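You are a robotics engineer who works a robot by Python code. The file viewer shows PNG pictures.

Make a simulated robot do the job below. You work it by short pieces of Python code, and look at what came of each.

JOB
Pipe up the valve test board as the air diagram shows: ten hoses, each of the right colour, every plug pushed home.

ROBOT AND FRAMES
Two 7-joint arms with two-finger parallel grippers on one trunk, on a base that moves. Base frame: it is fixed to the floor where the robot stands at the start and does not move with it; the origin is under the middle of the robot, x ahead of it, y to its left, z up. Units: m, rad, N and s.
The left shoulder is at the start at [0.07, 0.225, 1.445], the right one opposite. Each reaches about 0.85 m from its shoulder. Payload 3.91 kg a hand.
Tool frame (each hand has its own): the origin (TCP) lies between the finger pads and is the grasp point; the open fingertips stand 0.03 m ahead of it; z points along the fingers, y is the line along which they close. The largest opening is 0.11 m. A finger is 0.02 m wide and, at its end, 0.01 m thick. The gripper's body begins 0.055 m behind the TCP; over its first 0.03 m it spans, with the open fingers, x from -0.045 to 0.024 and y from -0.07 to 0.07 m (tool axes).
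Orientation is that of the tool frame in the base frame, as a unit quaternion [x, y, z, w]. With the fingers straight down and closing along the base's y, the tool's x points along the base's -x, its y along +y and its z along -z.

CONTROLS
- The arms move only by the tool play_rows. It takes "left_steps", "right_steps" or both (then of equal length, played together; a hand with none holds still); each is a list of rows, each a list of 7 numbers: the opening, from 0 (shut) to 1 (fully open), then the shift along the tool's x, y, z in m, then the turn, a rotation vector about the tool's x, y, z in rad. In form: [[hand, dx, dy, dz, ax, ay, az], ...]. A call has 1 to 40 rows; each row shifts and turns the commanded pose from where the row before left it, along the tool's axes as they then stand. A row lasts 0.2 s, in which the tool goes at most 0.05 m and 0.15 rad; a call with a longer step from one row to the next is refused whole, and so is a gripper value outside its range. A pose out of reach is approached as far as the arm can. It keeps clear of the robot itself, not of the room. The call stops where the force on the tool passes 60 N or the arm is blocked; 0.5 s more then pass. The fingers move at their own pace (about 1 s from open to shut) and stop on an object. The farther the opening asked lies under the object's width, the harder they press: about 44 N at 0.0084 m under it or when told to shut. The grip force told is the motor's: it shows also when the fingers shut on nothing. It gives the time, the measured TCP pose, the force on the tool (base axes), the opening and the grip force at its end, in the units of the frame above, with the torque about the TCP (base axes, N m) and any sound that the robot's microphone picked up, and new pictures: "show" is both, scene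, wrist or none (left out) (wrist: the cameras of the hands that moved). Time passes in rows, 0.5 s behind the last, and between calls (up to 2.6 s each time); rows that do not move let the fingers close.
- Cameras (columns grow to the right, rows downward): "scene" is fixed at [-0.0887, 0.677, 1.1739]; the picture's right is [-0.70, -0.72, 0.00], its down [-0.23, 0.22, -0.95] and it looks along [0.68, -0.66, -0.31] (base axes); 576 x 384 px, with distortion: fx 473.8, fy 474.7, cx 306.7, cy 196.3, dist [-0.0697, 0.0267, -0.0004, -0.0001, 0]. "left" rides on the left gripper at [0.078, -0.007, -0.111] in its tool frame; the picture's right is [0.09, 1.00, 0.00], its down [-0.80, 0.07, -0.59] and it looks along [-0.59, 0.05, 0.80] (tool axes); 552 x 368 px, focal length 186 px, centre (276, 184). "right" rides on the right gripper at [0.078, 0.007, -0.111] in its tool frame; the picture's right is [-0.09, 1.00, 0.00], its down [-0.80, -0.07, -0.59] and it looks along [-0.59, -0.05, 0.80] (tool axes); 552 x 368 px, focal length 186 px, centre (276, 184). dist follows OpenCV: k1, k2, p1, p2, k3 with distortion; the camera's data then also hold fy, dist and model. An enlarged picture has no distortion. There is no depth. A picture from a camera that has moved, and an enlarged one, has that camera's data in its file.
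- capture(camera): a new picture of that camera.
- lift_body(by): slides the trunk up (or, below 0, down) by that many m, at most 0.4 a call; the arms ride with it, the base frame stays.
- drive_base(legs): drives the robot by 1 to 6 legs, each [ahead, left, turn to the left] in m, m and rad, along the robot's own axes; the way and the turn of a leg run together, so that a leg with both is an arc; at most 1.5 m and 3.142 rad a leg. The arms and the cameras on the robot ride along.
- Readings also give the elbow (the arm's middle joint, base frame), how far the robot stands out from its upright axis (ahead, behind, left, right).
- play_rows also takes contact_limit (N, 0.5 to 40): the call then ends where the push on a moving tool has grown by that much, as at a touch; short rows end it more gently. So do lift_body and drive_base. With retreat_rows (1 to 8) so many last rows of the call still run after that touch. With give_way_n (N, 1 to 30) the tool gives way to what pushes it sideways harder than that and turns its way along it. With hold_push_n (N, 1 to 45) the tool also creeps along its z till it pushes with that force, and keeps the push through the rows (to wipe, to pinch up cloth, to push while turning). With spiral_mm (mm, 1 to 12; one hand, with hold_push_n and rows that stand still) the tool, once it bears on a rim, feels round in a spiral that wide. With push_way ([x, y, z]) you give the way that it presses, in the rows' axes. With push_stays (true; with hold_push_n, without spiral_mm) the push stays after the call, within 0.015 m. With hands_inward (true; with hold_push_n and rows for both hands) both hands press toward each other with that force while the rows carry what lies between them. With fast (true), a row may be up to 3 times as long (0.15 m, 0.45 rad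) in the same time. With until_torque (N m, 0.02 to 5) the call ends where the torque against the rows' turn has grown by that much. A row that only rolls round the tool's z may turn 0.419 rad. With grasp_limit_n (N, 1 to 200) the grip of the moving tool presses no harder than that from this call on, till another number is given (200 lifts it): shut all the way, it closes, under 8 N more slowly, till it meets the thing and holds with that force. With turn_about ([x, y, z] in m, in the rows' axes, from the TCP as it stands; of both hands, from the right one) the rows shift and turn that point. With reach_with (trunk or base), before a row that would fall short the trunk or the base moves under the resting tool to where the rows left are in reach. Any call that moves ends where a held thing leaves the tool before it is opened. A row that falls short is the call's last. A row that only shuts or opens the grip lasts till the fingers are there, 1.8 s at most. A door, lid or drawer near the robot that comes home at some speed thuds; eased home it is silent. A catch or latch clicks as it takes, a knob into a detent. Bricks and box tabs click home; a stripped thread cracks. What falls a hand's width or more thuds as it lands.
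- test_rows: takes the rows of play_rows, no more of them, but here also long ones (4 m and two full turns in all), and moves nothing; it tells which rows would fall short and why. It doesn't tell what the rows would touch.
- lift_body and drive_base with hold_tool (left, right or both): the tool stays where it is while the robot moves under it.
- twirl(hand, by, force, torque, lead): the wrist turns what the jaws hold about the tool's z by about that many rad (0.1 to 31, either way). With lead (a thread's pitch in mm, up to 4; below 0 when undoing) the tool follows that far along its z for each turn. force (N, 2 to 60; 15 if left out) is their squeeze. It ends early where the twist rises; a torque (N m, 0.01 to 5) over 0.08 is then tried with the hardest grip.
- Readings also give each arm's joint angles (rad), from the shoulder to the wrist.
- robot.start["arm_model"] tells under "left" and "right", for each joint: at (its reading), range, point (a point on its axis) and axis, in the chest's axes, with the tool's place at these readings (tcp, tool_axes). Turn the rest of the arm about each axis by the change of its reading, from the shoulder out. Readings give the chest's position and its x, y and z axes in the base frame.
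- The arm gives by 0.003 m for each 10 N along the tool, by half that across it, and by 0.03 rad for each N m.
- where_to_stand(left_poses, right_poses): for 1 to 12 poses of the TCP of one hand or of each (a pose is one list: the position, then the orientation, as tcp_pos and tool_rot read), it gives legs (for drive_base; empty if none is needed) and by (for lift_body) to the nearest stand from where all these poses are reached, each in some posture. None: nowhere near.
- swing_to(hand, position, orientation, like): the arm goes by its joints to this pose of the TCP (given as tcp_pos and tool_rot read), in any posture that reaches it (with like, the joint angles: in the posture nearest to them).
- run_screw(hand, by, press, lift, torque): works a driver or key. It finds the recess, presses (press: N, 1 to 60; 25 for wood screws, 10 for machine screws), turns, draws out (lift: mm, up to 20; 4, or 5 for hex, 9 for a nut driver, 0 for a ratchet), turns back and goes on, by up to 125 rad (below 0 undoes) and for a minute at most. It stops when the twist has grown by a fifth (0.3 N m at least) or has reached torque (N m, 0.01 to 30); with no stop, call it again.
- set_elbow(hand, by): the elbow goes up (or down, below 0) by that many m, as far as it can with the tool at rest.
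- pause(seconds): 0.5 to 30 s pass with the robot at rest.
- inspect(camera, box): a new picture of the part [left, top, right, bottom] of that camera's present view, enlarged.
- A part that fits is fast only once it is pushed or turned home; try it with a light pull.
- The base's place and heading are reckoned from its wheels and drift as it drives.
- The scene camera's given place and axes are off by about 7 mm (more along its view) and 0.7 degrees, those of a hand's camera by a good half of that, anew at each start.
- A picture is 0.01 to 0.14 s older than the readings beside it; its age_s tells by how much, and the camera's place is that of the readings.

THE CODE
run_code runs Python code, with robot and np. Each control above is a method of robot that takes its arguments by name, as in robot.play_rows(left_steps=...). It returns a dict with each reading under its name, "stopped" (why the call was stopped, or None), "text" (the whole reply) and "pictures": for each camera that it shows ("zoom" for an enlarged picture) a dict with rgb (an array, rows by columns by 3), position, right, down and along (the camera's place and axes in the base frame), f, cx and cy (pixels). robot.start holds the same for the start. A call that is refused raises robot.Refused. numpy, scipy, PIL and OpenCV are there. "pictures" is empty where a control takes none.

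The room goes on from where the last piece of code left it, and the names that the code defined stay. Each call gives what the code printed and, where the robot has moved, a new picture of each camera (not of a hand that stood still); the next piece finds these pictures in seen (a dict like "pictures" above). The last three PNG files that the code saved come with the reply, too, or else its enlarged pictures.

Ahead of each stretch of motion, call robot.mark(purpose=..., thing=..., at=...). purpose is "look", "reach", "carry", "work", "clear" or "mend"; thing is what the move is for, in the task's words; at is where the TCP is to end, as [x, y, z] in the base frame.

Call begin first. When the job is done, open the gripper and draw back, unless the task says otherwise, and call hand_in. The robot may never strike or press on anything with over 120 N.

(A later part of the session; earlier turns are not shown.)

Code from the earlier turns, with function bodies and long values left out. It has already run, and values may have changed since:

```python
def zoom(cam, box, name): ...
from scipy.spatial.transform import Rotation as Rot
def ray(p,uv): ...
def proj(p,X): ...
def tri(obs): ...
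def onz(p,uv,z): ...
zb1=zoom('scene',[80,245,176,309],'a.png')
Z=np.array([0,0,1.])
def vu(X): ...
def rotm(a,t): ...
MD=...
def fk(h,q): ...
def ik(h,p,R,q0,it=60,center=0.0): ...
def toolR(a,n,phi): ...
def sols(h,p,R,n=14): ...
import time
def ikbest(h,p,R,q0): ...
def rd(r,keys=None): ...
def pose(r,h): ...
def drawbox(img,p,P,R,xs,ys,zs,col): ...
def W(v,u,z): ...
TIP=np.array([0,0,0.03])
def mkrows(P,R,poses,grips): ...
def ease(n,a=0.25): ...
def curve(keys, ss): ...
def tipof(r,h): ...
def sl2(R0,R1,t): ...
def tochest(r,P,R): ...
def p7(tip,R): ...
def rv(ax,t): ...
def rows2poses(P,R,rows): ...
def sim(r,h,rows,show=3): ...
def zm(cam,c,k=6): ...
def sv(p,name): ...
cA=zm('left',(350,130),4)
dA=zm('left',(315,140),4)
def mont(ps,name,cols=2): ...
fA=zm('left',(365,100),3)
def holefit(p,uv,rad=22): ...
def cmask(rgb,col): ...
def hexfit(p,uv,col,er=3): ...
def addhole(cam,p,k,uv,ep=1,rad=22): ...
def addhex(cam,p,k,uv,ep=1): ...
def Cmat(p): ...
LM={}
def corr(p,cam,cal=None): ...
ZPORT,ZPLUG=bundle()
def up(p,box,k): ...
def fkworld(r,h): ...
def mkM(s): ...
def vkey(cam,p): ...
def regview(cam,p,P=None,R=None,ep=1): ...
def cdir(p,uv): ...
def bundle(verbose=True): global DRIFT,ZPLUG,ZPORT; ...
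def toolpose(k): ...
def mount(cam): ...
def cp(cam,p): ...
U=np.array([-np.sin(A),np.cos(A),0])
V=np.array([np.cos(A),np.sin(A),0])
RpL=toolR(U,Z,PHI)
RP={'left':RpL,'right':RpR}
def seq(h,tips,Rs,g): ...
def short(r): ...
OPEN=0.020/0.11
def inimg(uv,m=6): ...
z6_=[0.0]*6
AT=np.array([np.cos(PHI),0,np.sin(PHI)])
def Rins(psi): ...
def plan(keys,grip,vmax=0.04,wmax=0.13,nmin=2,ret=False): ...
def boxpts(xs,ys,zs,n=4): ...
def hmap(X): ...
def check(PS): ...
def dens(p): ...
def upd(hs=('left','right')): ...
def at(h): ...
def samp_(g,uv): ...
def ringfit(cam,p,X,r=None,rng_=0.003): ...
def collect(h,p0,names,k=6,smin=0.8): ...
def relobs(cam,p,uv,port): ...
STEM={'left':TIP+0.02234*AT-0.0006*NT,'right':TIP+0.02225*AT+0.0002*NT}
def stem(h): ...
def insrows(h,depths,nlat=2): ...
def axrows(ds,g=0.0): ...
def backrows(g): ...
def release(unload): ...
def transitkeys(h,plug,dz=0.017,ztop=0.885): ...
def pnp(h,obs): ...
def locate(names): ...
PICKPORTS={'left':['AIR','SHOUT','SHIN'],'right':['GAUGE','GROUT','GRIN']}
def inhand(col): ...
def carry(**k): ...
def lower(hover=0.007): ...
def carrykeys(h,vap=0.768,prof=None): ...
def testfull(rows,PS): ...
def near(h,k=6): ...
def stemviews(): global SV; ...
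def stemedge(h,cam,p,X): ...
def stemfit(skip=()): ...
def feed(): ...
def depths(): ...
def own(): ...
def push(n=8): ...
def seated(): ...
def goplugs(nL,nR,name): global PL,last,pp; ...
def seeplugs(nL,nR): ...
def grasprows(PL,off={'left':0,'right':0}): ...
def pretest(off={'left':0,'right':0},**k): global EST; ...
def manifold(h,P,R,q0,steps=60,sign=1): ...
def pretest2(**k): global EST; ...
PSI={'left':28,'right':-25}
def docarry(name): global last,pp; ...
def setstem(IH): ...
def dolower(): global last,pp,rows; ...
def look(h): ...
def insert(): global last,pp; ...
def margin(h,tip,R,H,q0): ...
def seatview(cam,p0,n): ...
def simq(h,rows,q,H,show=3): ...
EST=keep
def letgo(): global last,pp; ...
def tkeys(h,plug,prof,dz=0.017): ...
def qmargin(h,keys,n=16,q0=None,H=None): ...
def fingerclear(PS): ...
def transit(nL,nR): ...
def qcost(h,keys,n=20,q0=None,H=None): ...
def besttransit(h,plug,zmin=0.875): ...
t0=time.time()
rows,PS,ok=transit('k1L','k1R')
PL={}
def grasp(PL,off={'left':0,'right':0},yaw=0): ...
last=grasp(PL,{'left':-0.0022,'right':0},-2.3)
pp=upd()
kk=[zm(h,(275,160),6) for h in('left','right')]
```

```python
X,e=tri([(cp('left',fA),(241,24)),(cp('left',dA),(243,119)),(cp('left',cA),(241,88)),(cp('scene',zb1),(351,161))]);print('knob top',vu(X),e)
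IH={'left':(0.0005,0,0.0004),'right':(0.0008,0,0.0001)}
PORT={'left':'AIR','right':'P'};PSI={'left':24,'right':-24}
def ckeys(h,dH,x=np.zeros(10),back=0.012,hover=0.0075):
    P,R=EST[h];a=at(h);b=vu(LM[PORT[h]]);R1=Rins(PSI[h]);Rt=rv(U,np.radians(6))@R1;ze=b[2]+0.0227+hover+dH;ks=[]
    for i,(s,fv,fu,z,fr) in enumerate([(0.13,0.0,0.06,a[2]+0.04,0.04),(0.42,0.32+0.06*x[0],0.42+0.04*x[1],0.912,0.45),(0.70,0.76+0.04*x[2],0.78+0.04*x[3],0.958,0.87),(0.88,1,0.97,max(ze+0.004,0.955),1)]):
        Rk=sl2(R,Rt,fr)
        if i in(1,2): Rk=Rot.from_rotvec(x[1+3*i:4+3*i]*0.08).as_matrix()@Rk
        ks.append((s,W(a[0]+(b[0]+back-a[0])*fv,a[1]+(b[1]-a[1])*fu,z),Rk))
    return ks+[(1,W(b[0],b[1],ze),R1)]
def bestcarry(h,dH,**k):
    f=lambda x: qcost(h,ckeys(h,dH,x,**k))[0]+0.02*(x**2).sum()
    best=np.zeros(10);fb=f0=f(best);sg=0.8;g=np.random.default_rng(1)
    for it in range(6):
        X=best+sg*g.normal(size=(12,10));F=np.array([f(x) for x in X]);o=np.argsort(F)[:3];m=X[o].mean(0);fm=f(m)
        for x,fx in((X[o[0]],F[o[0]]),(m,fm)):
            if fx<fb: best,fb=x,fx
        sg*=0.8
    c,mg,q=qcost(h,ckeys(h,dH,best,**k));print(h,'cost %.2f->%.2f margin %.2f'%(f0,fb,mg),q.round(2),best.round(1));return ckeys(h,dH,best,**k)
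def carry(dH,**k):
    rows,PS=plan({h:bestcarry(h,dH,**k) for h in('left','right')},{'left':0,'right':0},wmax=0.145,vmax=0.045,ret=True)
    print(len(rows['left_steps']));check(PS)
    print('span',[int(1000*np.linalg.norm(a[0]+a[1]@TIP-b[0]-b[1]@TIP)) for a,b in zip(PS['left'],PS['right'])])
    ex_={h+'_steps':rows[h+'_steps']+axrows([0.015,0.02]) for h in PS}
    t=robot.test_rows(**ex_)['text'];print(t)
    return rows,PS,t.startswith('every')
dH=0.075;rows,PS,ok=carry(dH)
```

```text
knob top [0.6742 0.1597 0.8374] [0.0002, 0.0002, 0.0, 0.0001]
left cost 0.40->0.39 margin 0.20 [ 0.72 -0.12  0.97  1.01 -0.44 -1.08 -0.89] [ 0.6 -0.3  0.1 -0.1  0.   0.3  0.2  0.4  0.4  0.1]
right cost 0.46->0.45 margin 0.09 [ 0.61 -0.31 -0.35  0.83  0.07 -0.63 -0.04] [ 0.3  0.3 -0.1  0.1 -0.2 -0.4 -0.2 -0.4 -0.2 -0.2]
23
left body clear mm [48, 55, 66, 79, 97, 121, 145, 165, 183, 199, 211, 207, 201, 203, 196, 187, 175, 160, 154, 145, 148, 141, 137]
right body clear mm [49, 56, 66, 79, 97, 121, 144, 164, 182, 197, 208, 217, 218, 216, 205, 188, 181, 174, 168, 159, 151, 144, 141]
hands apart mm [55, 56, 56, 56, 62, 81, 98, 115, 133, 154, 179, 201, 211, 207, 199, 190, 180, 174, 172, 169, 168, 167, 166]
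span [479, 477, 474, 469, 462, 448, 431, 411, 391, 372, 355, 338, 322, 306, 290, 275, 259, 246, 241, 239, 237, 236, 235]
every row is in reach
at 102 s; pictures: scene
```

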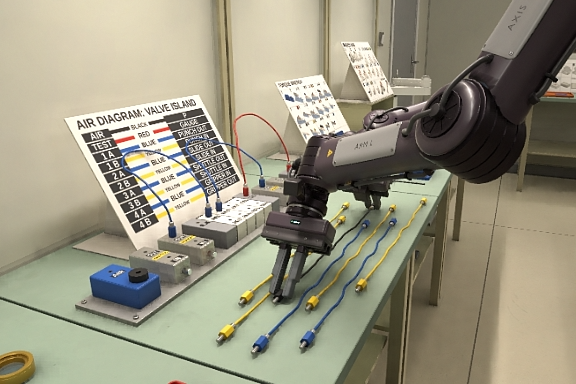

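```python
def docarry(name):
    global last,pp
    robot.mark(purpose='carry',thing='%s hose to %s and %s'%(name,PORT['left'],PORT['right']),at=(LM[PORT['left']]+0.03*Z-Rins(PSI['left'])@TIP).tolist())
    last=robot.play_rows(**rows);short(last);pp=upd();sv(zm('scene',(200,175),1.9),'a.png')
if ok: docarry('black')
```

```text
t 108.3 stopped: None
  left [0.7341 0.1603 0.9315] F [ 0.4  0.1 -0.2] T [ 0.03  0.02 -0.01] op 0.0136 43.9 [0.728, -0.124, 0.997, 1.018, -0.433, -1.096, -0.92]
  right [ 0.7343 -0.0766  0.9331] F [ 0.1 -0.5  0.4] T [-0.01  0.02  0.05] op 0.0132 44.4 [0.653, -0.195, -0.559, 0.857, -0.016, -0.644, 0.248]
at 108 s; pictures: scene, right, left, a.png
```

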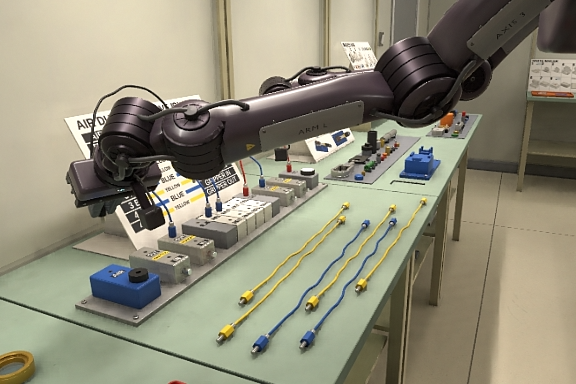

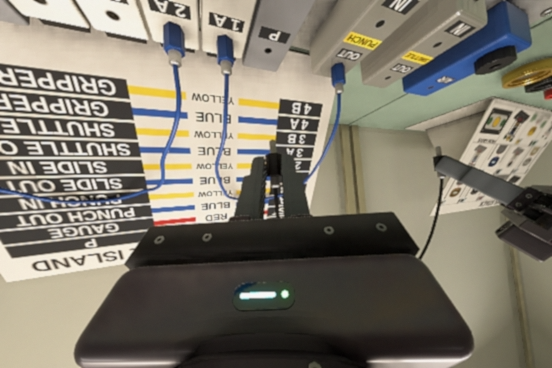

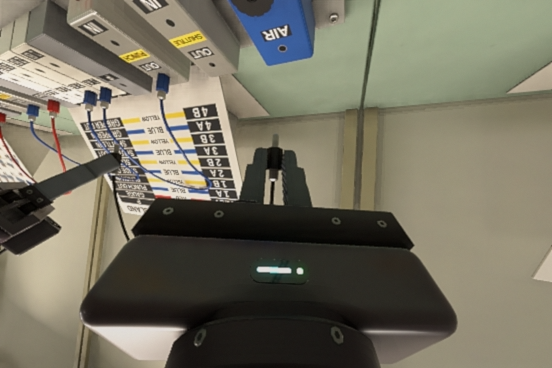

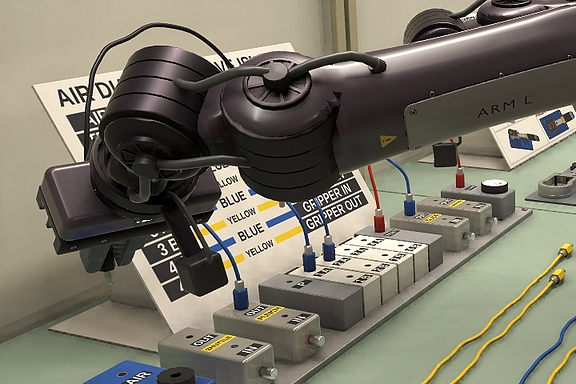

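```python
def measure():
    setstem(IH);locate({h:near(h) for h in PSI});stemviews();stemfit();stemviews()
def trunkdown(hover=0.007):
    global last,pp
    d=min(at(h)[2] for h in PSI)-(ZPORT+0.0227+hover)
    last=robot.lift_body(by=-float(d));short(last);print('H',last['chest position'][2]);pp=upd();measure()
trunkdown()
```

```text
t 109.8 stopped: None
  left [0.7332 0.1589 0.855 ] F [-0.5 -0.1 -0.1] T [-0.02  0.02 -0.03] op 0.0136 43.9 [0.733, -0.133, 1.009, 1.023, -0.415, -1.101, -0.946]
  right [ 0.7352 -0.0755  0.8589] F [-0.5  1.  -0.2] T [-0.02  0.03  0.  ] op 0.0132 44.3 [0.651, -0.194, -0.56, 0.859, -0.016, -0.644, 0.251]
H 1.2654
left pnp ['AIR', 'SHOUT', 'SHIN', 'PUIN', '1B'] [-0.1  0.1 -0.1 -1.6 -0.4  1.6] cost 5.1
right pnp ['P', '1B', '2B', 'PUIN', '3A', '3B'] [ 0.6 -2.2 -0.4  0.7  0.2 -1.9] cost 7.6
left stem-hole [-0.2 -0.9  7.4]
right stem-hole [ 1.  -1.5  9. ]
  left left off 0.15 sc 0.75 ring 0.92 [-1.   -0.04] True
  left right off 0.15 sc 0.72 ring 0.44 [-0.05 -1.  ] False
  left scene off 0.27 sc 0.89 ring 0.95 [-0.96  0.29] True
left in hand a,y,n [22.4  -0.17 -0.06] resid [-0.3  0.3  0.  -0.1]
  right right off -0.03 sc 0.97 ring 0.89 [-1.    0.05] True
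  right left off -0.70 sc 0.98 ring 0.74 [-0.07  1.  ] True
  right scene off 0.77 sc 0.02 ring 0.01 [-0.24  0.97] False
right in hand a,y,n [22.7  -0.01 -1.39] resid [-0.  -0.7 -0.   0.1]
left stem-hole [-0.6 -0.9  7.4]
right stem-hole [ 1.7 -1.3  9. ]
at 110 s; pictures: scene, right, left, b.png, a.png
```

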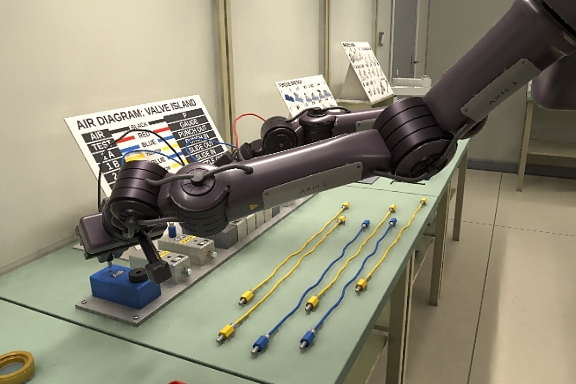

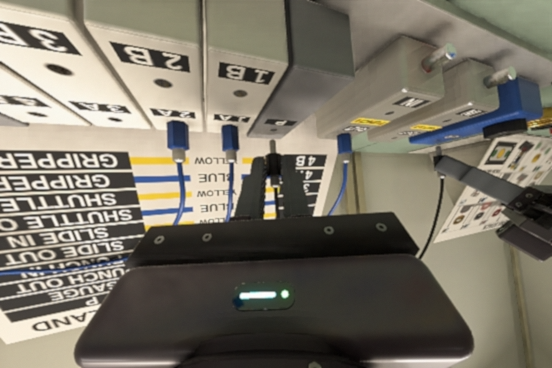

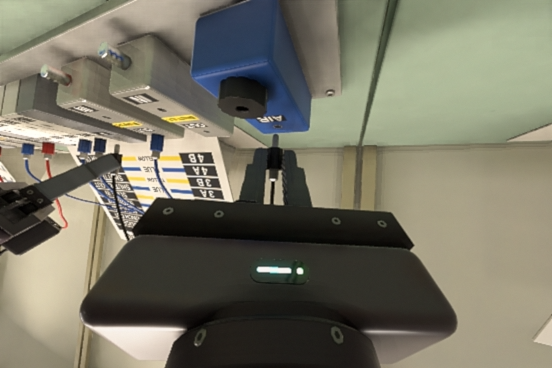

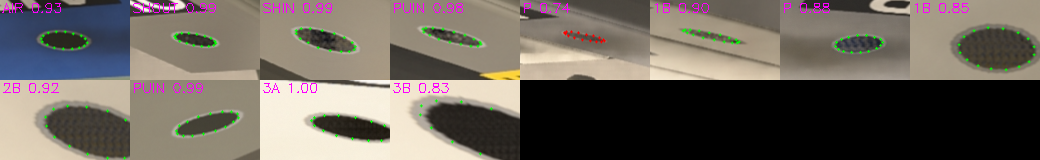

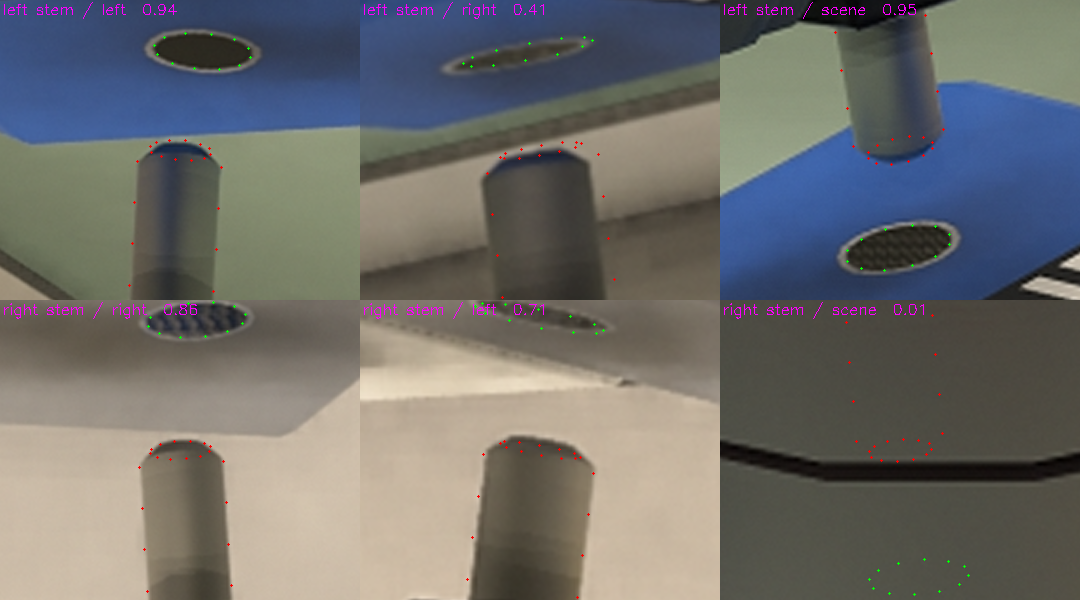

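```python
def insrows(h,depths,nlat=2):
    P,R=EST[h];s0=stem(h);hole=LM[PORT[h]];R1=Rins(PSI[h]);ps=[]
    for i,d in enumerate(depths):
        w=min(1,(i+1)/nlat);s=s0*(1-w)+hole*w;s[2]=hole[2]-d;Rw=sl2(R,R1,w);ps.append((s-Rw@STEM[h],Rw))
    return mkrows(P,R,ps,[0]*len(ps))
insert()
```

```text
t 111.5 stopped: None
  left [0.7347 0.161  0.8446] F [-0.3  0.3  3. ] T [-0.05 -0.04  0.01] op 0.0136 43.9 [0.724, -0.119, 0.998, 0.984, -0.405, -1.054, -0.956]
  right [ 0.7342 -0.075   0.8449] F [-2.  -0.6  2.8] T [-0.02 -0.02  0.01] op 0.0132 43.6 [0.66, -0.202, -0.56, 0.805, -0.019, -0.602, 0.248]
stem-hole {'left': array([ 0.2,  0.7, -3. ]), 'right': array([ 1.2,  1.6, -3.7])}
t 113.3 stopped: None
  left [0.7356 0.1604 0.8345] F [-1.9 -1.  16.5] T [-0.13 -0.19 -0.04] op 0.0136 44.0 [0.728, -0.089, 1.005, 0.911, -0.412, -1.002, -0.972]
  right [ 0.7339 -0.0758  0.8359] F [-4.  -1.8 16.4] T [ 0.09 -0.23 -0.07] op 0.0132 43.9 [0.681, -0.22, -0.562, 0.719, -0.009, -0.525, 0.246]
  heard : snap, snap
stem-hole {'left': array([  0.9,  -0.1, -13.6]), 'right': array([  1. ,   1.3, -12.6])}
at 113 s; pictures: scene, right, left, a.png
```

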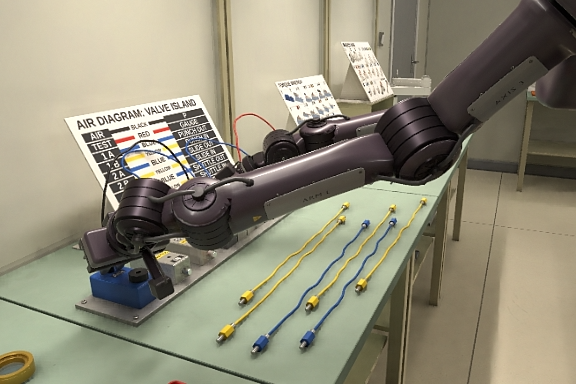

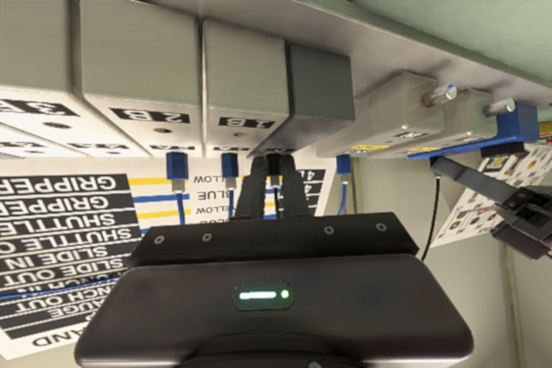

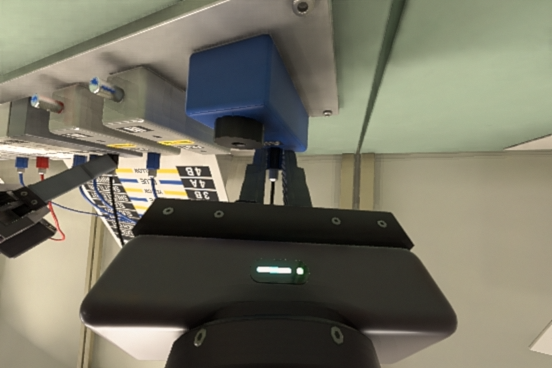

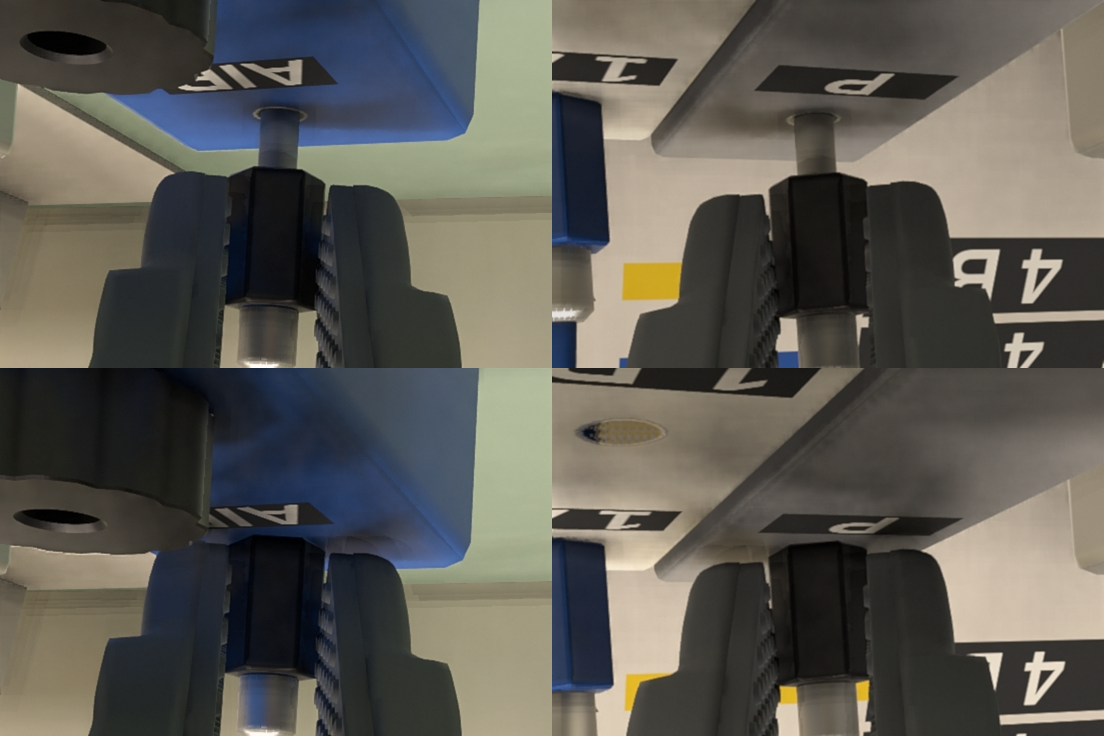

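```python
letgo()
```

```text
t 115.7 stopped: None
  left [0.7117 0.1711 0.8606] F [-0.2 -0.3 -1. ] T [0.04 0.01 0.01] op 0.0203 0.0 [0.698, -0.168, 1.042, 1.134, -0.482, -1.154, -0.915]
  right [ 0.7118 -0.0857  0.8601] F [ 0.3 -0.3 -0.2] T [ 0.02  0.01 -0.02] op 0.0203 0.0 [0.553, -0.143, -0.572, 1.038, -0.017, -0.716, 0.239]
left pnp ['SHOUT', 'SHIN', 'PUIN', '1B'] [ 0.2 -1.1  0.5 -1.6 -0.5  0.8] cost 5.2
right pnp ['1B', '2B', 'PUIN', '3A'] [-0.4 -1.3 -0.2  0.2  0.3 -0.8] cost 2.7
at 116 s; pictures: scene, right, left, b.png, c.png, a.png
```

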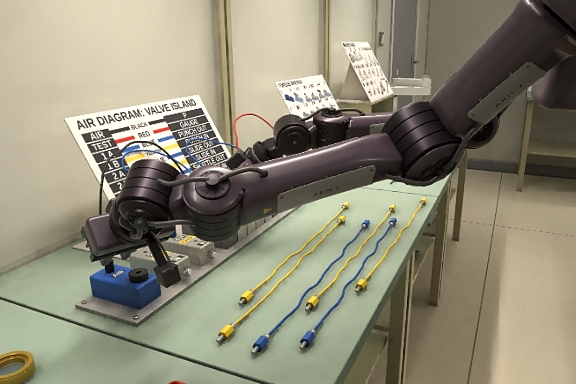

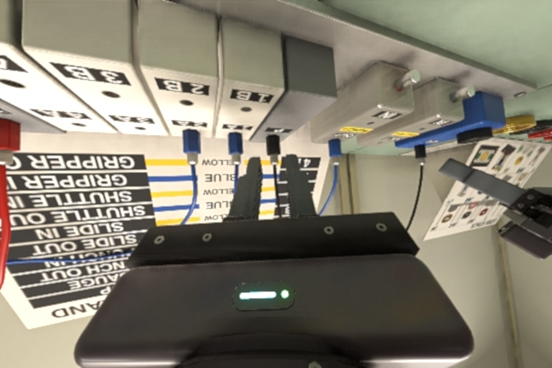

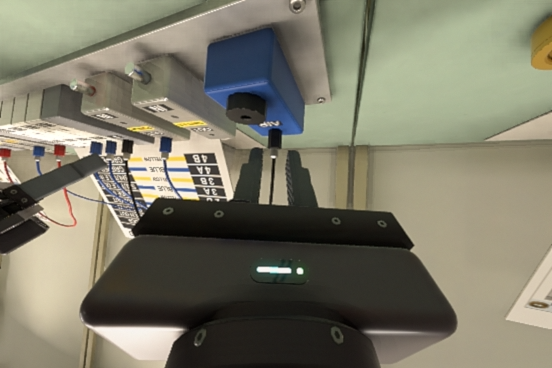

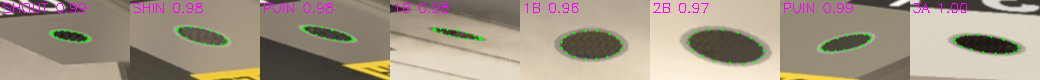

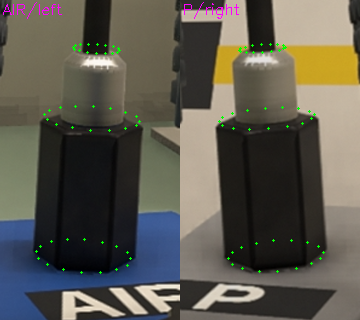

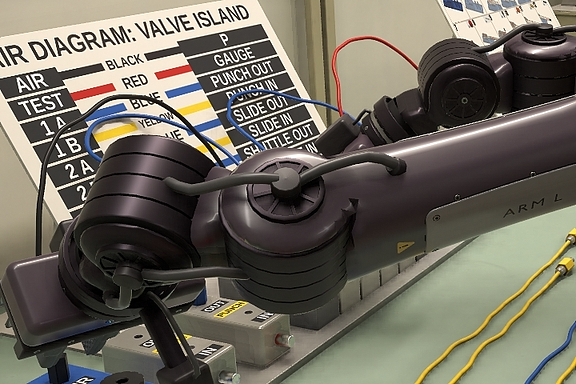

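```python
def rise(by,nL,name):
    global last,pp
    robot.mark(purpose='reach',thing='both plugs of the %s hose'%name,at=(LM[nL]-RpL@TIP).tolist())
    last=robot.lift_body(by=by);short(last);print('H',last['chest position'][2]);pp=upd()
rise(0.11,'b3L','third blue')
rows,PS,ok=transit('b3L','b3R')
for h in('left','right'): print(h);simq(h,rows[h+'_steps'],last[h+'_joint angles'],last['chest position'][2],4)
```

```text
t 117.6 stopped: None
  left [0.7138 0.1711 0.9699] F [0.1 0.5 0.2] T [-0.02 -0.    0.03] op 0.0203 0.0 [0.702, -0.169, 1.049, 1.133, -0.469, -1.154, -0.932]
  right [ 0.7102 -0.0856  0.9699] F [-1.   1.2  0.7] T [-0.01 -0.03  0.05] op 0.0203 0.0 [0.55, -0.143, -0.572, 1.038, -0.016, -0.714, 0.237]
H 1.375
left cost 0.33->0.29 margin 0.24 [ 0.24  0.54 -0.72  1.34 -0.26 -1.59 -0.73] [-0.5  0.5  0.2  0.1 -0.2  0.2  0.6 -0.1 -0.1  0.9 -0.  -0.2  0.6  0.3]
right cost 0.20->0.18 margin 0.19 [ 0.46  0.04 -0.91  0.98 -0.57 -1.79 -0.24] [-0.4 -0.5  0.4 -0.4 -0.2 -0.3  0.4 -0.2 -0.   0.  -0.2 -0.3 -0.2 -0. ]
19
left body clear mm [191, 193, 196, 201, 201, 194, 188, 179, 171, 157, 143, 129, 114, 98, 84, 73, 67, 64, 63]
right body clear mm [179, 178, 186, 191, 191, 183, 175, 167, 159, 149, 136, 123, 110, 96, 83, 73, 67, 64, 63]
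hands apart mm [187, 188, 190, 194, 199, 206, 206, 197, 179, 162, 145, 126, 106, 88, 74, 58, 57, 57, 57]
left finger clear mm [117, 111, 102, 104, 100, 126, 115, 104, 93, 81, 69, 58, 49, 40, 32, 26, 21, 18, 16]
right finger clear mm [132, 126, 115, 105, 97, 120, 108, 97, 87, 76, 65, 55, 46, 38, 31, 26, 21, 18, 16]
right hand would fall short: row 17, 18 (row 17: the arm would meet the robot's body; short by 0.004 m and 0.0 rad; another posture of the arm reaches the last pose; with reach_with the robot looks for a place from which the rows are in reach)
left
   1 [ 0.69 -0.17  1.02  1.14 -0.46 -1.17 -0.93] 0.0
   5 [ 0.48 -0.09  0.7   1.28 -0.38 -1.34 -0.96] 0.0
   9 [ 0.22  0.12  0.23  1.41 -0.32 -1.48 -0.93] 0.0
   13 [ 0.11  0.42 -0.29  1.46 -0.28 -1.57 -0.82] 0.0
   17 [ 0.24  0.55 -0.71  1.36 -0.26 -1.6  -0.74] 0.0
   19 [ 0.24  0.54 -0.72  1.34 -0.26 -1.59 -0.73] 0.0
right
   1 [ 0.54 -0.14 -0.58  1.05 -0.03 -0.74  0.23] 0.0
   5 [ 0.48 -0.06 -0.63  1.19 -0.16 -1.06  0.14] 0.0
   9 [ 0.42  0.01 -0.66  1.26 -0.36 -1.44  0.01] 0.0
   13 [ 0.38  0.09 -0.76  1.24 -0.52 -1.73 -0.14] 0.0
   17 [ 0.45  0.04 -0.89  1.   -0.58 -1.8  -0.24] 0.0
   19 [ 0.46  0.04 -0.91  0.98 -0.57 -1.79 -0.23] 0.0
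at 118 s; pictures: scene, right, left
```

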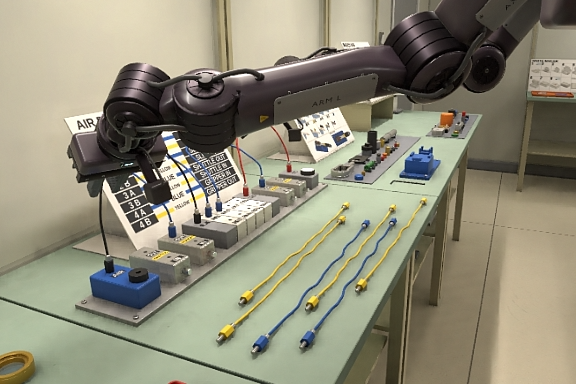

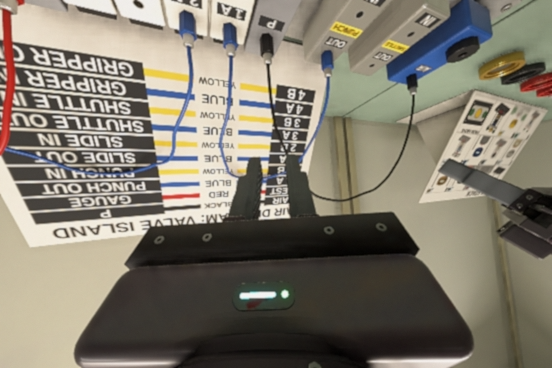

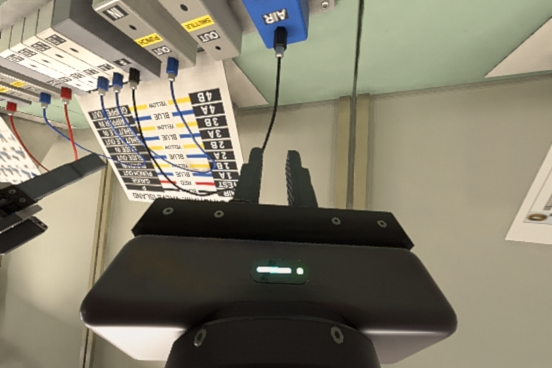

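```python
def withdesc(rows,PS,dz=0.0175):
    return {h+'_steps':rows[h+'_steps']+mkrows(*PS[h][-1],[(PS[h][-1][0]-dz*Z*f,PS[h][-1][1]) for f in(0.5,1)],[OPEN]*2) for h in PS}
print('right alone',robot.test_rows(right_steps=withdesc(rows,PS)['right_steps'])['text'])
print('both',robot.test_rows(**withdesc(rows,PS))['text'])
for dz in(0.017,-0.008,-0.03):
  for prof in[((0.5,0.35,0.33,0.9+dz-.017),(0.93,0.9,0.8,0.835+dz-.017)),((0.5,0.5,0.3,0.88+dz-.017),(0.93,1.0,0.75,0.82+dz-.017))]:
    r_,P_=plan({h:tkeys(h,n,prof,dz) for h,n in(('left','b3L'),('right','b3R'))},{'left':OPEN,'right':OPEN},wmax=0.145,ret=True)
    print(dz,prof[0],len(r_['left_steps']),robot.test_rows(**withdesc(r_,P_))['text'][:170])
```

```text
right alone right hand would fall short: row 17, 18, 20, 21 (row 17: the arm would meet the robot's body; short by 0.004 m and 0.0 rad; another posture of the arm reaches the last pose; with reach_with the robot looks for a place from which the rows are in reach)
both right hand would fall short: row 17, 18, 20, 21 (row 17: the arm would meet the robot's body; short by 0.004 m and 0.0 rad; another posture of the arm reaches the last pose; with reach_with the robot looks for a place from which the rows are in reach)
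0.017 (0.5, 0.35, 0.33, 0.9) 19 right hand would fall short: row 17, 20, 21 (row 17: the arm would meet the robot's body; short by 0.005 m and 0.017 rad; another posture of the arm reaches the last pose
0.017 (0.5, 0.5, 0.3, 0.88) 24 right hand would fall short: row 25, 26 (row 25: the arm would meet the robot's body; short by 0.009 m and 0.0 rad; another posture of the arm reaches the last pose; with
-0.008 (0.5, 0.35, 0.33, 0.875) 19 every row is in reach
-0.008 (0.5, 0.5, 0.3, 0.855) 24 every row is in reach
-0.03 (0.5, 0.35, 0.33, 0.853) 19 every row is in reach
-0.03 (0.5, 0.5, 0.3, 0.833) 24 every row is in reach
at 118 s; pictures: scene
```

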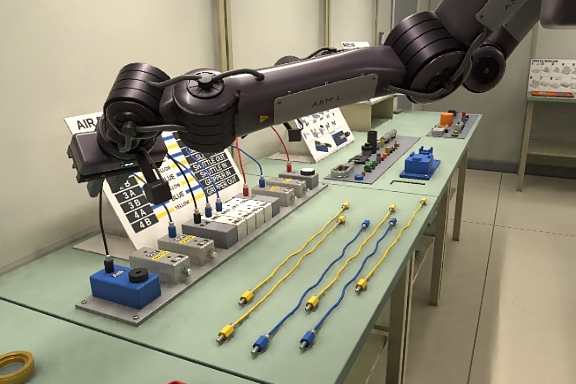

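```python
def segd(X,a,b):
    t=np.clip((X-a)@(b-a)/((b-a)@(b-a)),0,1);return np.linalg.norm(X-a-t[...,None]*(b-a),axis=-1)
def geo(h,q):
    p,R,P,Ax=fk(h,np.array(q));cam=p+R@np.array([0.085,0,-0.12]);B=p+boxpts((-.024,.024),(-.06,.06),(-.105,-.055))@R.T
    return 'cam-forearm %.3f body-forearm %.3f elbow %s j5pt %s'%(segd(cam[None],P[3],P[4])[0],segd(B,P[3],P[4]).min(),P[3].round(3),P[4].round(3))
for nm,h,q in[('start R','right',[0.314,0.251,0.679,1.386,-0.042,-1.782,-0.677]),('b2L','left',[0.651,0.164,-0.696,1.026,-0.449,-1.836,-0.684]),('k1R','right',[0.349,0.326,-0.74,1.3,-0.497,-1.796,-0.494]),
 ('swing','left',[0.497,0.229,-0.56,1.302,-0.166,-1.85,-1.012]),('rel1 L','left',[0.358,-0.133,-0.342,1.269,0.169,-0.771,-0.016]),('rel1 R','right',[0.278,-0.03,-0.145,1.403,0.154,-0.808,-0.012]),('2A','left',[0.45,-0.157,-0.323,1.129,0.148,-0.73,-0.002]),
 ('P','right',[0.653,-0.195,-0.559,0.857,-0.016,-0.644,0.248]),('mid1','left',[0.469,-0.134,-0.297,1.363,0.229,-1.251,-0.438]),('1A','right',[0.464,-0.152,-0.368,1.126,-0.094,-0.731,0.054]),
 ('FAIL b3R','right',[0.45,0.04,-0.89,1.0,-0.58,-1.8,-0.24]),('FAIL carry2','right',[0.58,-0.24,-0.2,1.32,-0.06,-1.42,-0.32]),('r1L?','left',[0.63,0.02,-0.66,0.99,-0.7,-1.93,-0.39])]:
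    print('%12s'%nm,geo(h,q))
```

```text
start R cam-forearm 0.076 body-forearm 0.077 elbow [ 0.169 -0.311 -0.268] j5pt [ 0.382 -0.497 -0.226]
         b2L cam-forearm 0.074 body-forearm 0.073 elbow [ 0.258  0.262 -0.227] j5pt [ 0.514  0.141 -0.266]
         k1R cam-forearm 0.067 body-forearm 0.079 elbow [ 0.178 -0.308 -0.265] j5pt [ 0.416 -0.166 -0.336]
       swing cam-forearm 0.091 body-forearm 0.066 elbow [ 0.221  0.283 -0.25 ] j5pt [ 0.481  0.166 -0.25 ]
      rel1 L cam-forearm 0.128 body-forearm 0.142 elbow [ 0.187  0.179 -0.27 ] j5pt [ 0.454  0.077 -0.267]
      rel1 R cam-forearm 0.126 body-forearm 0.141 elbow [ 0.167 -0.212 -0.282] j5pt [ 0.449 -0.17  -0.269]
          2A cam-forearm 0.131 body-forearm 0.144 elbow [ 0.211  0.172 -0.257] j5pt [ 0.479  0.072 -0.266]
           P cam-forearm 0.137 body-forearm 0.146 elbow [ 0.256 -0.156 -0.221] j5pt [ 0.501 -0.011 -0.256]
        mid1 cam-forearm 0.100 body-forearm 0.116 elbow [ 0.217  0.18  -0.255] j5pt [ 0.481  0.09  -0.195]
          1A cam-forearm 0.131 body-forearm 0.144 elbow [ 0.215 -0.172 -0.255] j5pt [ 0.478 -0.062 -0.262]
    FAIL b3R cam-forearm 0.057 body-forearm 0.083 elbow [ 0.208 -0.221 -0.264] j5pt [ 0.415 -0.05  -0.361]
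 FAIL carry2 cam-forearm 0.086 body-forearm 0.107 elbow [ 0.241 -0.149 -0.231] j5pt [ 0.504 -0.075 -0.147]
        r1L? cam-forearm 0.055 body-forearm 0.072 elbow [ 0.255  0.219 -0.232] j5pt [ 0.504  0.083 -0.268]
at 118 s; pictures: none, as the robot has not moved
```

```python
def clear(h,q):
    p,R,P,Ax=fk(h,np.array(q));return segd((p+R@np.array([0.085,0,-0.12]))[None],P[3],P[4])[0],abs(P[3][1])
def qcost(h,keys,n=20,q0=None,H=None):
    P,R=EST[h];q=np.array(last[h+'_joint angles'] if q0 is None else q0);m=MD[h]['rng'].copy();m[3,0]=0.1;mg=[];L=0;cl=[]
    for Pn,Rn in curve([(0,P+R@TIP,R)]+keys,np.linspace(0,1,n+1)[1:]):
        p,Rc=tochest(last,Pn,Rn);q2,e=ik(h,p+[-0.004,0,0.002+(0 if H is None else last['chest position'][2]-H)],Rc,q,it=10)
        L+=np.sum((q2-q)**2);q=q2;mg.append(np.minimum(q-m[:,0],m[:,1]-q)-e*20);cl.append(clear(h,q))
    mg=np.array(mg);cl=np.array(cl);global LASTCL;LASTCL=cl.min(0)
    return (np.maximum(0,np.array([.4,.25,.5,.3,.7,.3,.5])-mg)**2).sum()/n*10+L*n*0.05+((np.maximum(0,0.07-cl[:,0])*100)**2).mean()*3+((np.maximum(0,0.17-cl[:,1])*40)**2).mean()*3,mg.min(),q
def scanpick(h,n,H,phi=40,dz=0.01):
    R=toolR(U if h=='left' else -U,Z,np.radians(phi));p,Rc=tochest(last,LM[n]+dz*Z-R@TIP,R);p=p+[-0.004,0,0.002+last['chest position'][2]-H];out=[]
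    for j5 in(-1.0,-0.5,0,0.5):
        q,e=ik(h,p,Rc,[0.45,0.15,-0.8,1.1,j5,-1.75,-0.9-j5]);out.append('%.0f/%.2f'%(clear(h,q)[0]*1000,2.007+q[5]) if e<1e-3 else '  --  ')
    return ' '.join(out)
for h,n in[('right','b3R'),('right','b4R'),('right','y2R'),('left','y4L'),('left','y3L'),('right','y3R'),('right','y1R')]:
    for phi in(40,32):
        print(n,phi,' | '.join('%.2f: '%H+scanpick(h,n,H,phi) for H in(1.375,1.41,1.44)))
```

```text
b3R 40 1.38: 57/0.26 63/0.25 80/0.25 102/0.25 | 1.41: 72/0.45 71/0.38 86/0.37 108/0.39 | 1.44: 85/0.63 81/0.52 93/0.50 113/0.55
b3R 32 1.38: 61/0.32 67/0.30 86/0.30 109/0.30 | 1.41: 75/0.49 75/0.42 91/0.41 115/0.43 | 1.44: 87/0.66 83/0.54 97/0.51 120/0.56
b4R 40 1.38: 47/0.14 57/0.18 75/0.19 95/0.17 | 1.41: 60/0.30 64/0.29 80/0.29 102/0.29 | 1.44: 73/0.45 71/0.40 85/0.39 108/0.41
b4R 32 1.38: 54/0.22 63/0.25 83/0.26 105/0.25 | 1.41: 67/0.39 70/0.36 87/0.36 111/0.37 | 1.44: 79/0.53 76/0.46 92/0.45 117/0.48
y2R 40 1.38: 74/0.48 75/0.39 90/0.37 111/0.40 | 1.41: 94/0.68 91/0.60 99/0.55 115/0.61 | 1.44:   --     --     --     --  
y2R 32 1.38: 75/0.50 77/0.41 94/0.39 117/0.41 | 1.41: 90/0.69 87/0.56 100/0.52 122/0.57 | 1.44: 105/0.84 101/0.74 109/0.69 126/0.76
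y4L 40 1.38: 40/0.07 51/0.13 69/0.14 86/0.12 | 1.41: 53/0.23 58/0.24 74/0.24 94/0.24 | 1.44: 66/0.37 66/0.34 80/0.34 102/0.35
y4L 32 1.38: 48/0.15 59/0.21 77/0.23 96/0.20 | 1.41: 61/0.32 65/0.32 82/0.32 104/0.32 | 1.44: 73/0.46 71/0.42 87/0.41 111/0.43
y3L 40 1.38: 55/0.24 64/0.26 84/0.27 107/0.26 | 1.41: 69/0.41 71/0.37 88/0.36 112/0.38 | 1.44: 81/0.56 77/0.47 93/0.46 117/0.49
y3L 32 1.38: 63/0.33 71/0.34 92/0.34 116/0.34 | 1.41: 76/0.51 77/0.45 96/0.43 121/0.45 | 1.44: 87/0.65 83/0.54 100/0.52 125/0.55
y3R 40 1.38: 57/0.26 65/0.28 85/0.28 108/0.27 | 1.41: 70/0.42 72/0.38 90/0.38 114/0.39 | 1.44: 81/0.57 78/0.48 94/0.47 119/0.50
y3R 32 1.38: 65/0.36 73/0.36 94/0.36 119/0.36 | 1.41: 78/0.53 79/0.46 98/0.45 123/0.47 | 1.44: 88/0.66 85/0.56 102/0.54 127/0.57
y1R 40 1.38: 80/0.55 80/0.45 97/0.42 120/0.45 | 1.41: 95/0.74 91/0.61 104/0.56 124/0.61 | 1.44:   --     --     --     --  
y1R 32 1.38: 83/0.60 84/0.49 103/0.46 126/0.48 | 1.41: 96/0.77 93/0.62 108/0.58 131/0.62 | 1.44: 109/0.93 104/0.77 114/0.71 134/0.77
at 118 s; pictures: none, as the robot has not moved
```

```python
def besttransit(h,plug,zmin=0.875):
    z0=at(h)[2];base=np.array([0.5,0.35,0.33,max(zmin,min(z0,0.90)),0.93,0.9,0.8,0.835])
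    def mk(x):
        pr=base+x[:8]*np.array([.1,.15,.1,.01,.03,.05,.07,.005]);pr[3]=max(pr[3],zmin);pr[7]=max(pr[7],0.825);pr[[4,5,6]]=np.minimum(pr[[4,5,6]],1);pr[[0,1,2]]=np.clip(pr[[0,1,2]],[0.35,0.1,0.1],0.75)
        ks=tkeys(h,plug,(pr[:4],pr[4:]))
        for i in range(2): ks[i]=(ks[i][0],ks[i][1],Rot.from_rotvec(x[8+3*i:11+3*i]*(0.15,0.08)[i]).as_matrix()@ks[i][2])
        return ks
    f=lambda x: qcost(h,mk(x))[0]+0.01*(x**2).sum()
    best=np.zeros(14);fb=f(best);sg=1.0;g=np.random.default_rng(1);f0=fb
    for it in range(14):
        X=best+sg*g.normal(size=(16,14));F=np.array([f(x) for x in X]);o=np.argsort(F)[:4];m=X[o].mean(0);fm=f(m)
        for x,fx in((X[o[0]],F[o[0]]),(m,fm)):
            if fx<fb: best,fb=x,fx
        sg*=0.86
    c,mg,q=qcost(h,mk(best));print(h,'cost %.2f->%.2f margin %.2f'%(f0,fb,mg),LASTCL.round(3),q.round(2),best.round(1));return mk(best)
def transit(nL,nR,**k):
    rows,PS=plan({'left':besttransit('left',nL,**k),'right':besttransit('right',nR,**k)},{'left':OPEN,'right':OPEN},wmax=0.145,vmax=0.045,ret=True)
    print(len(rows['left_steps']));check(PS);fingerclear(PS);t=robot.test_rows(**withdesc(rows,PS))['text'];print(t)
    return rows,PS,t.startswith('every')
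rows,PS,ok=transit('b3L','b3R')
for h in('left','right'): print(h);simq(h,rows[h+'_steps'],last[h+'_joint angles'],last['chest position'][2],4)
```

```text
left cost 0.33->0.29 margin 0.24 [0.09  0.193] [ 0.24  0.54 -0.73  1.34 -0.24 -1.59 -0.75] [-0.4  0.4  0.4 -0.2 -0.3 -0.1  0.4 -0.2 -0.1  0.6  0.1 -0.   0.6  0.3]
right cost 1.60->0.36 margin 0.20 [0.068 0.179] [ 0.44  0.07 -1.01  1.04 -0.19 -1.78 -0.54] [-0.2 -0.5 -0.9 -0.1 -0.2 -0.2  0.1 -0.6 -0.7 -1.5 -0.7 -0.3 -1.3  0.4]
24
left body clear mm [191, 191, 193, 195, 198, 199, 193, 187, 182, 176, 169, 161, 150, 139, 129, 118, 106, 94, 84, 74, 69, 66, 64, 63]
right body clear mm [179, 178, 185, 182, 177, 172, 168, 159, 148, 143, 139, 135, 131, 122, 113, 105, 97, 90, 81, 74, 69, 66, 64, 63]
hands apart mm [186, 185, 185, 185, 186, 189, 192, 197, 196, 192, 188, 177, 165, 153, 138, 121, 102, 88, 76, 61, 57, 57, 57, 57]
left finger clear mm [117, 113, 107, 100, 102, 101, 100, 119, 110, 102, 93, 85, 75, 67, 58, 51, 44, 37, 31, 27, 23, 19, 17, 16]
right finger clear mm [134, 129, 122, 114, 106, 112, 124, 113, 103, 94, 85, 77, 69, 60, 52, 44, 38, 33, 30, 26, 23, 20, 17, 16]
every row is in reach
left
   1 [ 0.69 -0.17  1.03  1.14 -0.46 -1.16 -0.93] 0.0
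   5 [ 0.54 -0.13  0.82  1.25 -0.41 -1.28 -0.96] 0.0
   9 [ 0.32  0.01  0.44  1.37 -0.33 -1.41 -0.95] 0.0
   13 [ 0.14  0.22  0.07  1.46 -0.29 -1.49 -0.9 ] 0.0
   17 [ 0.13  0.45 -0.36  1.45 -0.25 -1.58 -0.81] 0.0
   21 [ 0.23  0.55 -0.71  1.36 -0.25 -1.61 -0.75] 0.0
   24 [ 0.24  0.54 -0.73  1.34 -0.24 -1.59 -0.75] 0.0
right
   1 [ 0.54 -0.14 -0.58  1.05 -0.01 -0.73  0.23] 0.0
   5 [ 0.47 -0.05 -0.77  1.2   0.14 -0.89  0.16] 0.0
   9 [ 0.46  0.11 -1.08  1.34  0.37 -1.12  0.07] 0.0
   13 [ 0.39  0.19 -0.99  1.43  0.1  -1.45 -0.17] 0.0
   17 [ 0.39  0.18 -0.98  1.32 -0.09 -1.7  -0.4 ] 0.0
   21 [ 0.44  0.08 -1.    1.07 -0.19 -1.8  -0.55] 0.0
   24 [ 0.44  0.07 -1.01  1.04 -0.19 -1.78 -0.54] 0.0
at 118 s; pictures: scene
```

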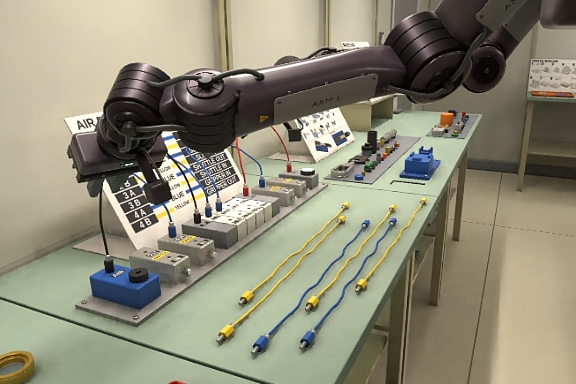

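```python
PICKPORTS={'left':['SHIN','PUIN'],'right':['GRIN','SLIN']}
goplugs('b3L','b3R','third blue')
```

```text
t 123.4 stopped: None
  left [0.4478 0.1819 0.8062] F [0.4 0.8 1.2] T [-0.01 -0.01  0.  ] op 0.0203 0.0 [0.248, 0.543, -0.726, 1.335, -0.276, -1.587, -0.714]
  right [ 0.4475 -0.298   0.8042] F [-0.  -0.1  0. ] T [-0.   -0.01 -0.02] op 0.0203 0.1 [0.449, 0.068, -1.014, 1.028, -0.183, -1.775, -0.534]
left b3L plug [0.4488 0.1827 0.7878] vs map [-1.3  0.1 -0. ] from tip [  0.    1.  -17.7]
right b3R plug [ 0.4479 -0.2982  0.7878] vs map [-0.4  0.1 -0.1] from tip [ -0.3  -0.3 -16.4]
at 123 s; pictures: scene, right, left, a.png
```

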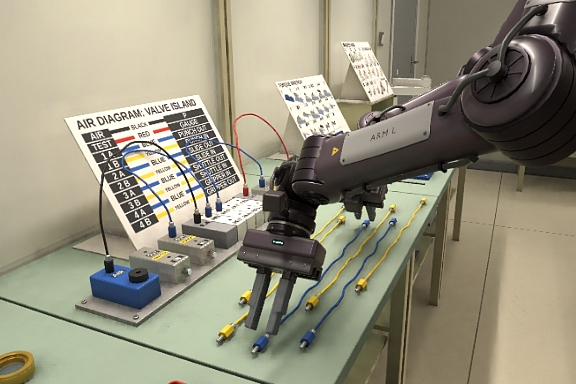

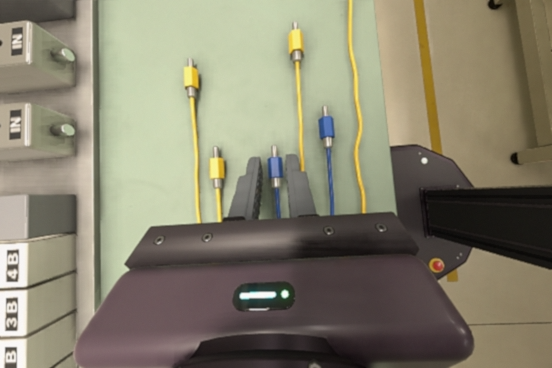

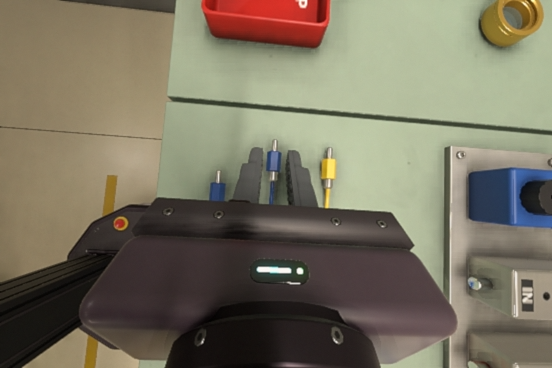

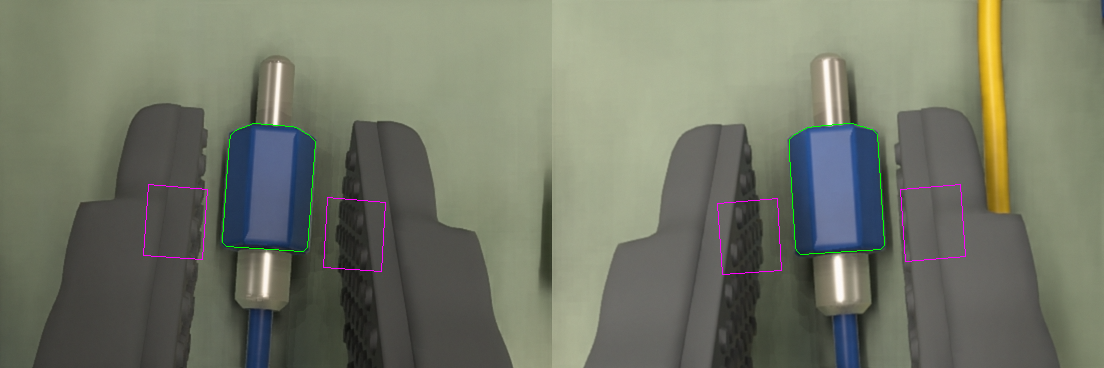

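```python
def grasp(PL,off={'left':0,'right':0},yaw={'left':0,'right':0}):
    rows={}
    for h in PL:
        R1=rv(Z,np.radians(yaw[h]))@RP[h];t0_=EST[h][0]+EST[h][1]@TIP;c=PL[h]+off[h]*V-0.0002*(R1@AT)-0.0008*Z;tips=[]
        for w,fz in[(0.9,0.15),(1,0.5),(1,0.83),(1,1),(1,1)]:
            p=t0_*(1-w)+c*w;p[2]=t0_[2]*(1-fz)+c[2]*fz;tips.append(p)
        rows[h+'_steps']=seq(h,tips,R1,OPEN)+[[0.0]+z6_]
    t=robot.test_rows(**rows)['text'];assert t.startswith('every'),t
    return robot.play_rows(**rows)
def bestcarry(h,dH,**k):
    f=lambda x: qcost(h,ckeys(h,dH,x,**k))[0]+0.02*(x**2).sum()
    best=np.zeros(10);fb=f0=f(best);sg=0.8;g=np.random.default_rng(1)
    for it in range(9):
        X=best+sg*g.normal(size=(12,10));F=np.array([f(x) for x in X]);o=np.argsort(F)[:3];m=X[o].mean(0);fm=f(m)
        for x,fx in((X[o[0]],F[o[0]]),(m,fm)):
            if fx<fb: best,fb=x,fx
        sg*=0.85
    c,mg,q=qcost(h,ckeys(h,dH,best,**k));print(h,'cost %.2f->%.2f margin %.2f'%(f0,fb,mg),LASTCL.round(3),q.round(2),best.round(1));return ckeys(h,dH,best,**k)
last=grasp(PL);short(last);pp=upd();IH=inhand('b')
PORT={'left':'SHOUT','right':'3A'};PSI={'left':10,'right':-15}
dH=0.065;rows,PS,ok=carry(dH)
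```

```text
t 125.2 stopped: None
  left [0.4487 0.1832 0.7865] F [-0.4  0.3  0. ] T [-0.04  0.04 -0.01] op 0.0133 43.9 [0.276, 0.522, -0.766, 1.255, -0.26, -1.541, -0.698]
  right [ 0.4478 -0.2978  0.7865] F [-0.8 -0.6  1.3] T [-0.    0.02 -0.01] op 0.0134 44.5 [0.461, 0.037, -1.023, 0.937, -0.18, -1.721, -0.536]
left hex centre in hand a,y [ 0.64 -0.44] n by height 1.02
right hex centre in hand a,y [0.96 0.24] n by height 1.31
left cost 0.33->0.32 margin 0.20 [0.087 0.174] [ 0.45 -0.2   0.51  1.13 -0.2  -0.74 -0.53] [ 0.1  0.2  0.1 -0.1  0.6 -0.2  0.   0.4  0.4  0.3]
right cost 1.03->0.53 margin 0.18 [0.066 0.163] [ 0.46 -0.18 -0.25  0.99  0.07 -0.6  -0.05] [ 0.3  0.3  0.4 -0.2  0.6 -1.4  0.2 -0.7 -0.9 -1. ]
25
left body clear mm [48, 54, 63, 74, 87, 107, 128, 147, 164, 179, 193, 203, 211, 219, 224, 217, 204, 182, 165, 157, 150, 138, 127, 119, 115]
right body clear mm [48, 54, 63, 74, 88, 108, 130, 148, 164, 179, 190, 198, 206, 213, 218, 217, 203, 183, 176, 173, 165, 154, 143, 135, 131]
hands apart mm [57, 57, 57, 57, 57, 76, 93, 109, 123, 138, 153, 167, 180, 193, 203, 201, 194, 185, 178, 178, 179, 177, 175, 174, 173]
span [479, 478, 475, 471, 467, 461, 450, 435, 419, 403, 388, 374, 361, 348, 335, 323, 310, 295, 282, 275, 274, 272, 270, 269, 268]
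every row is in reach
at 125 s; pictures: scene, right, left, a.png
```

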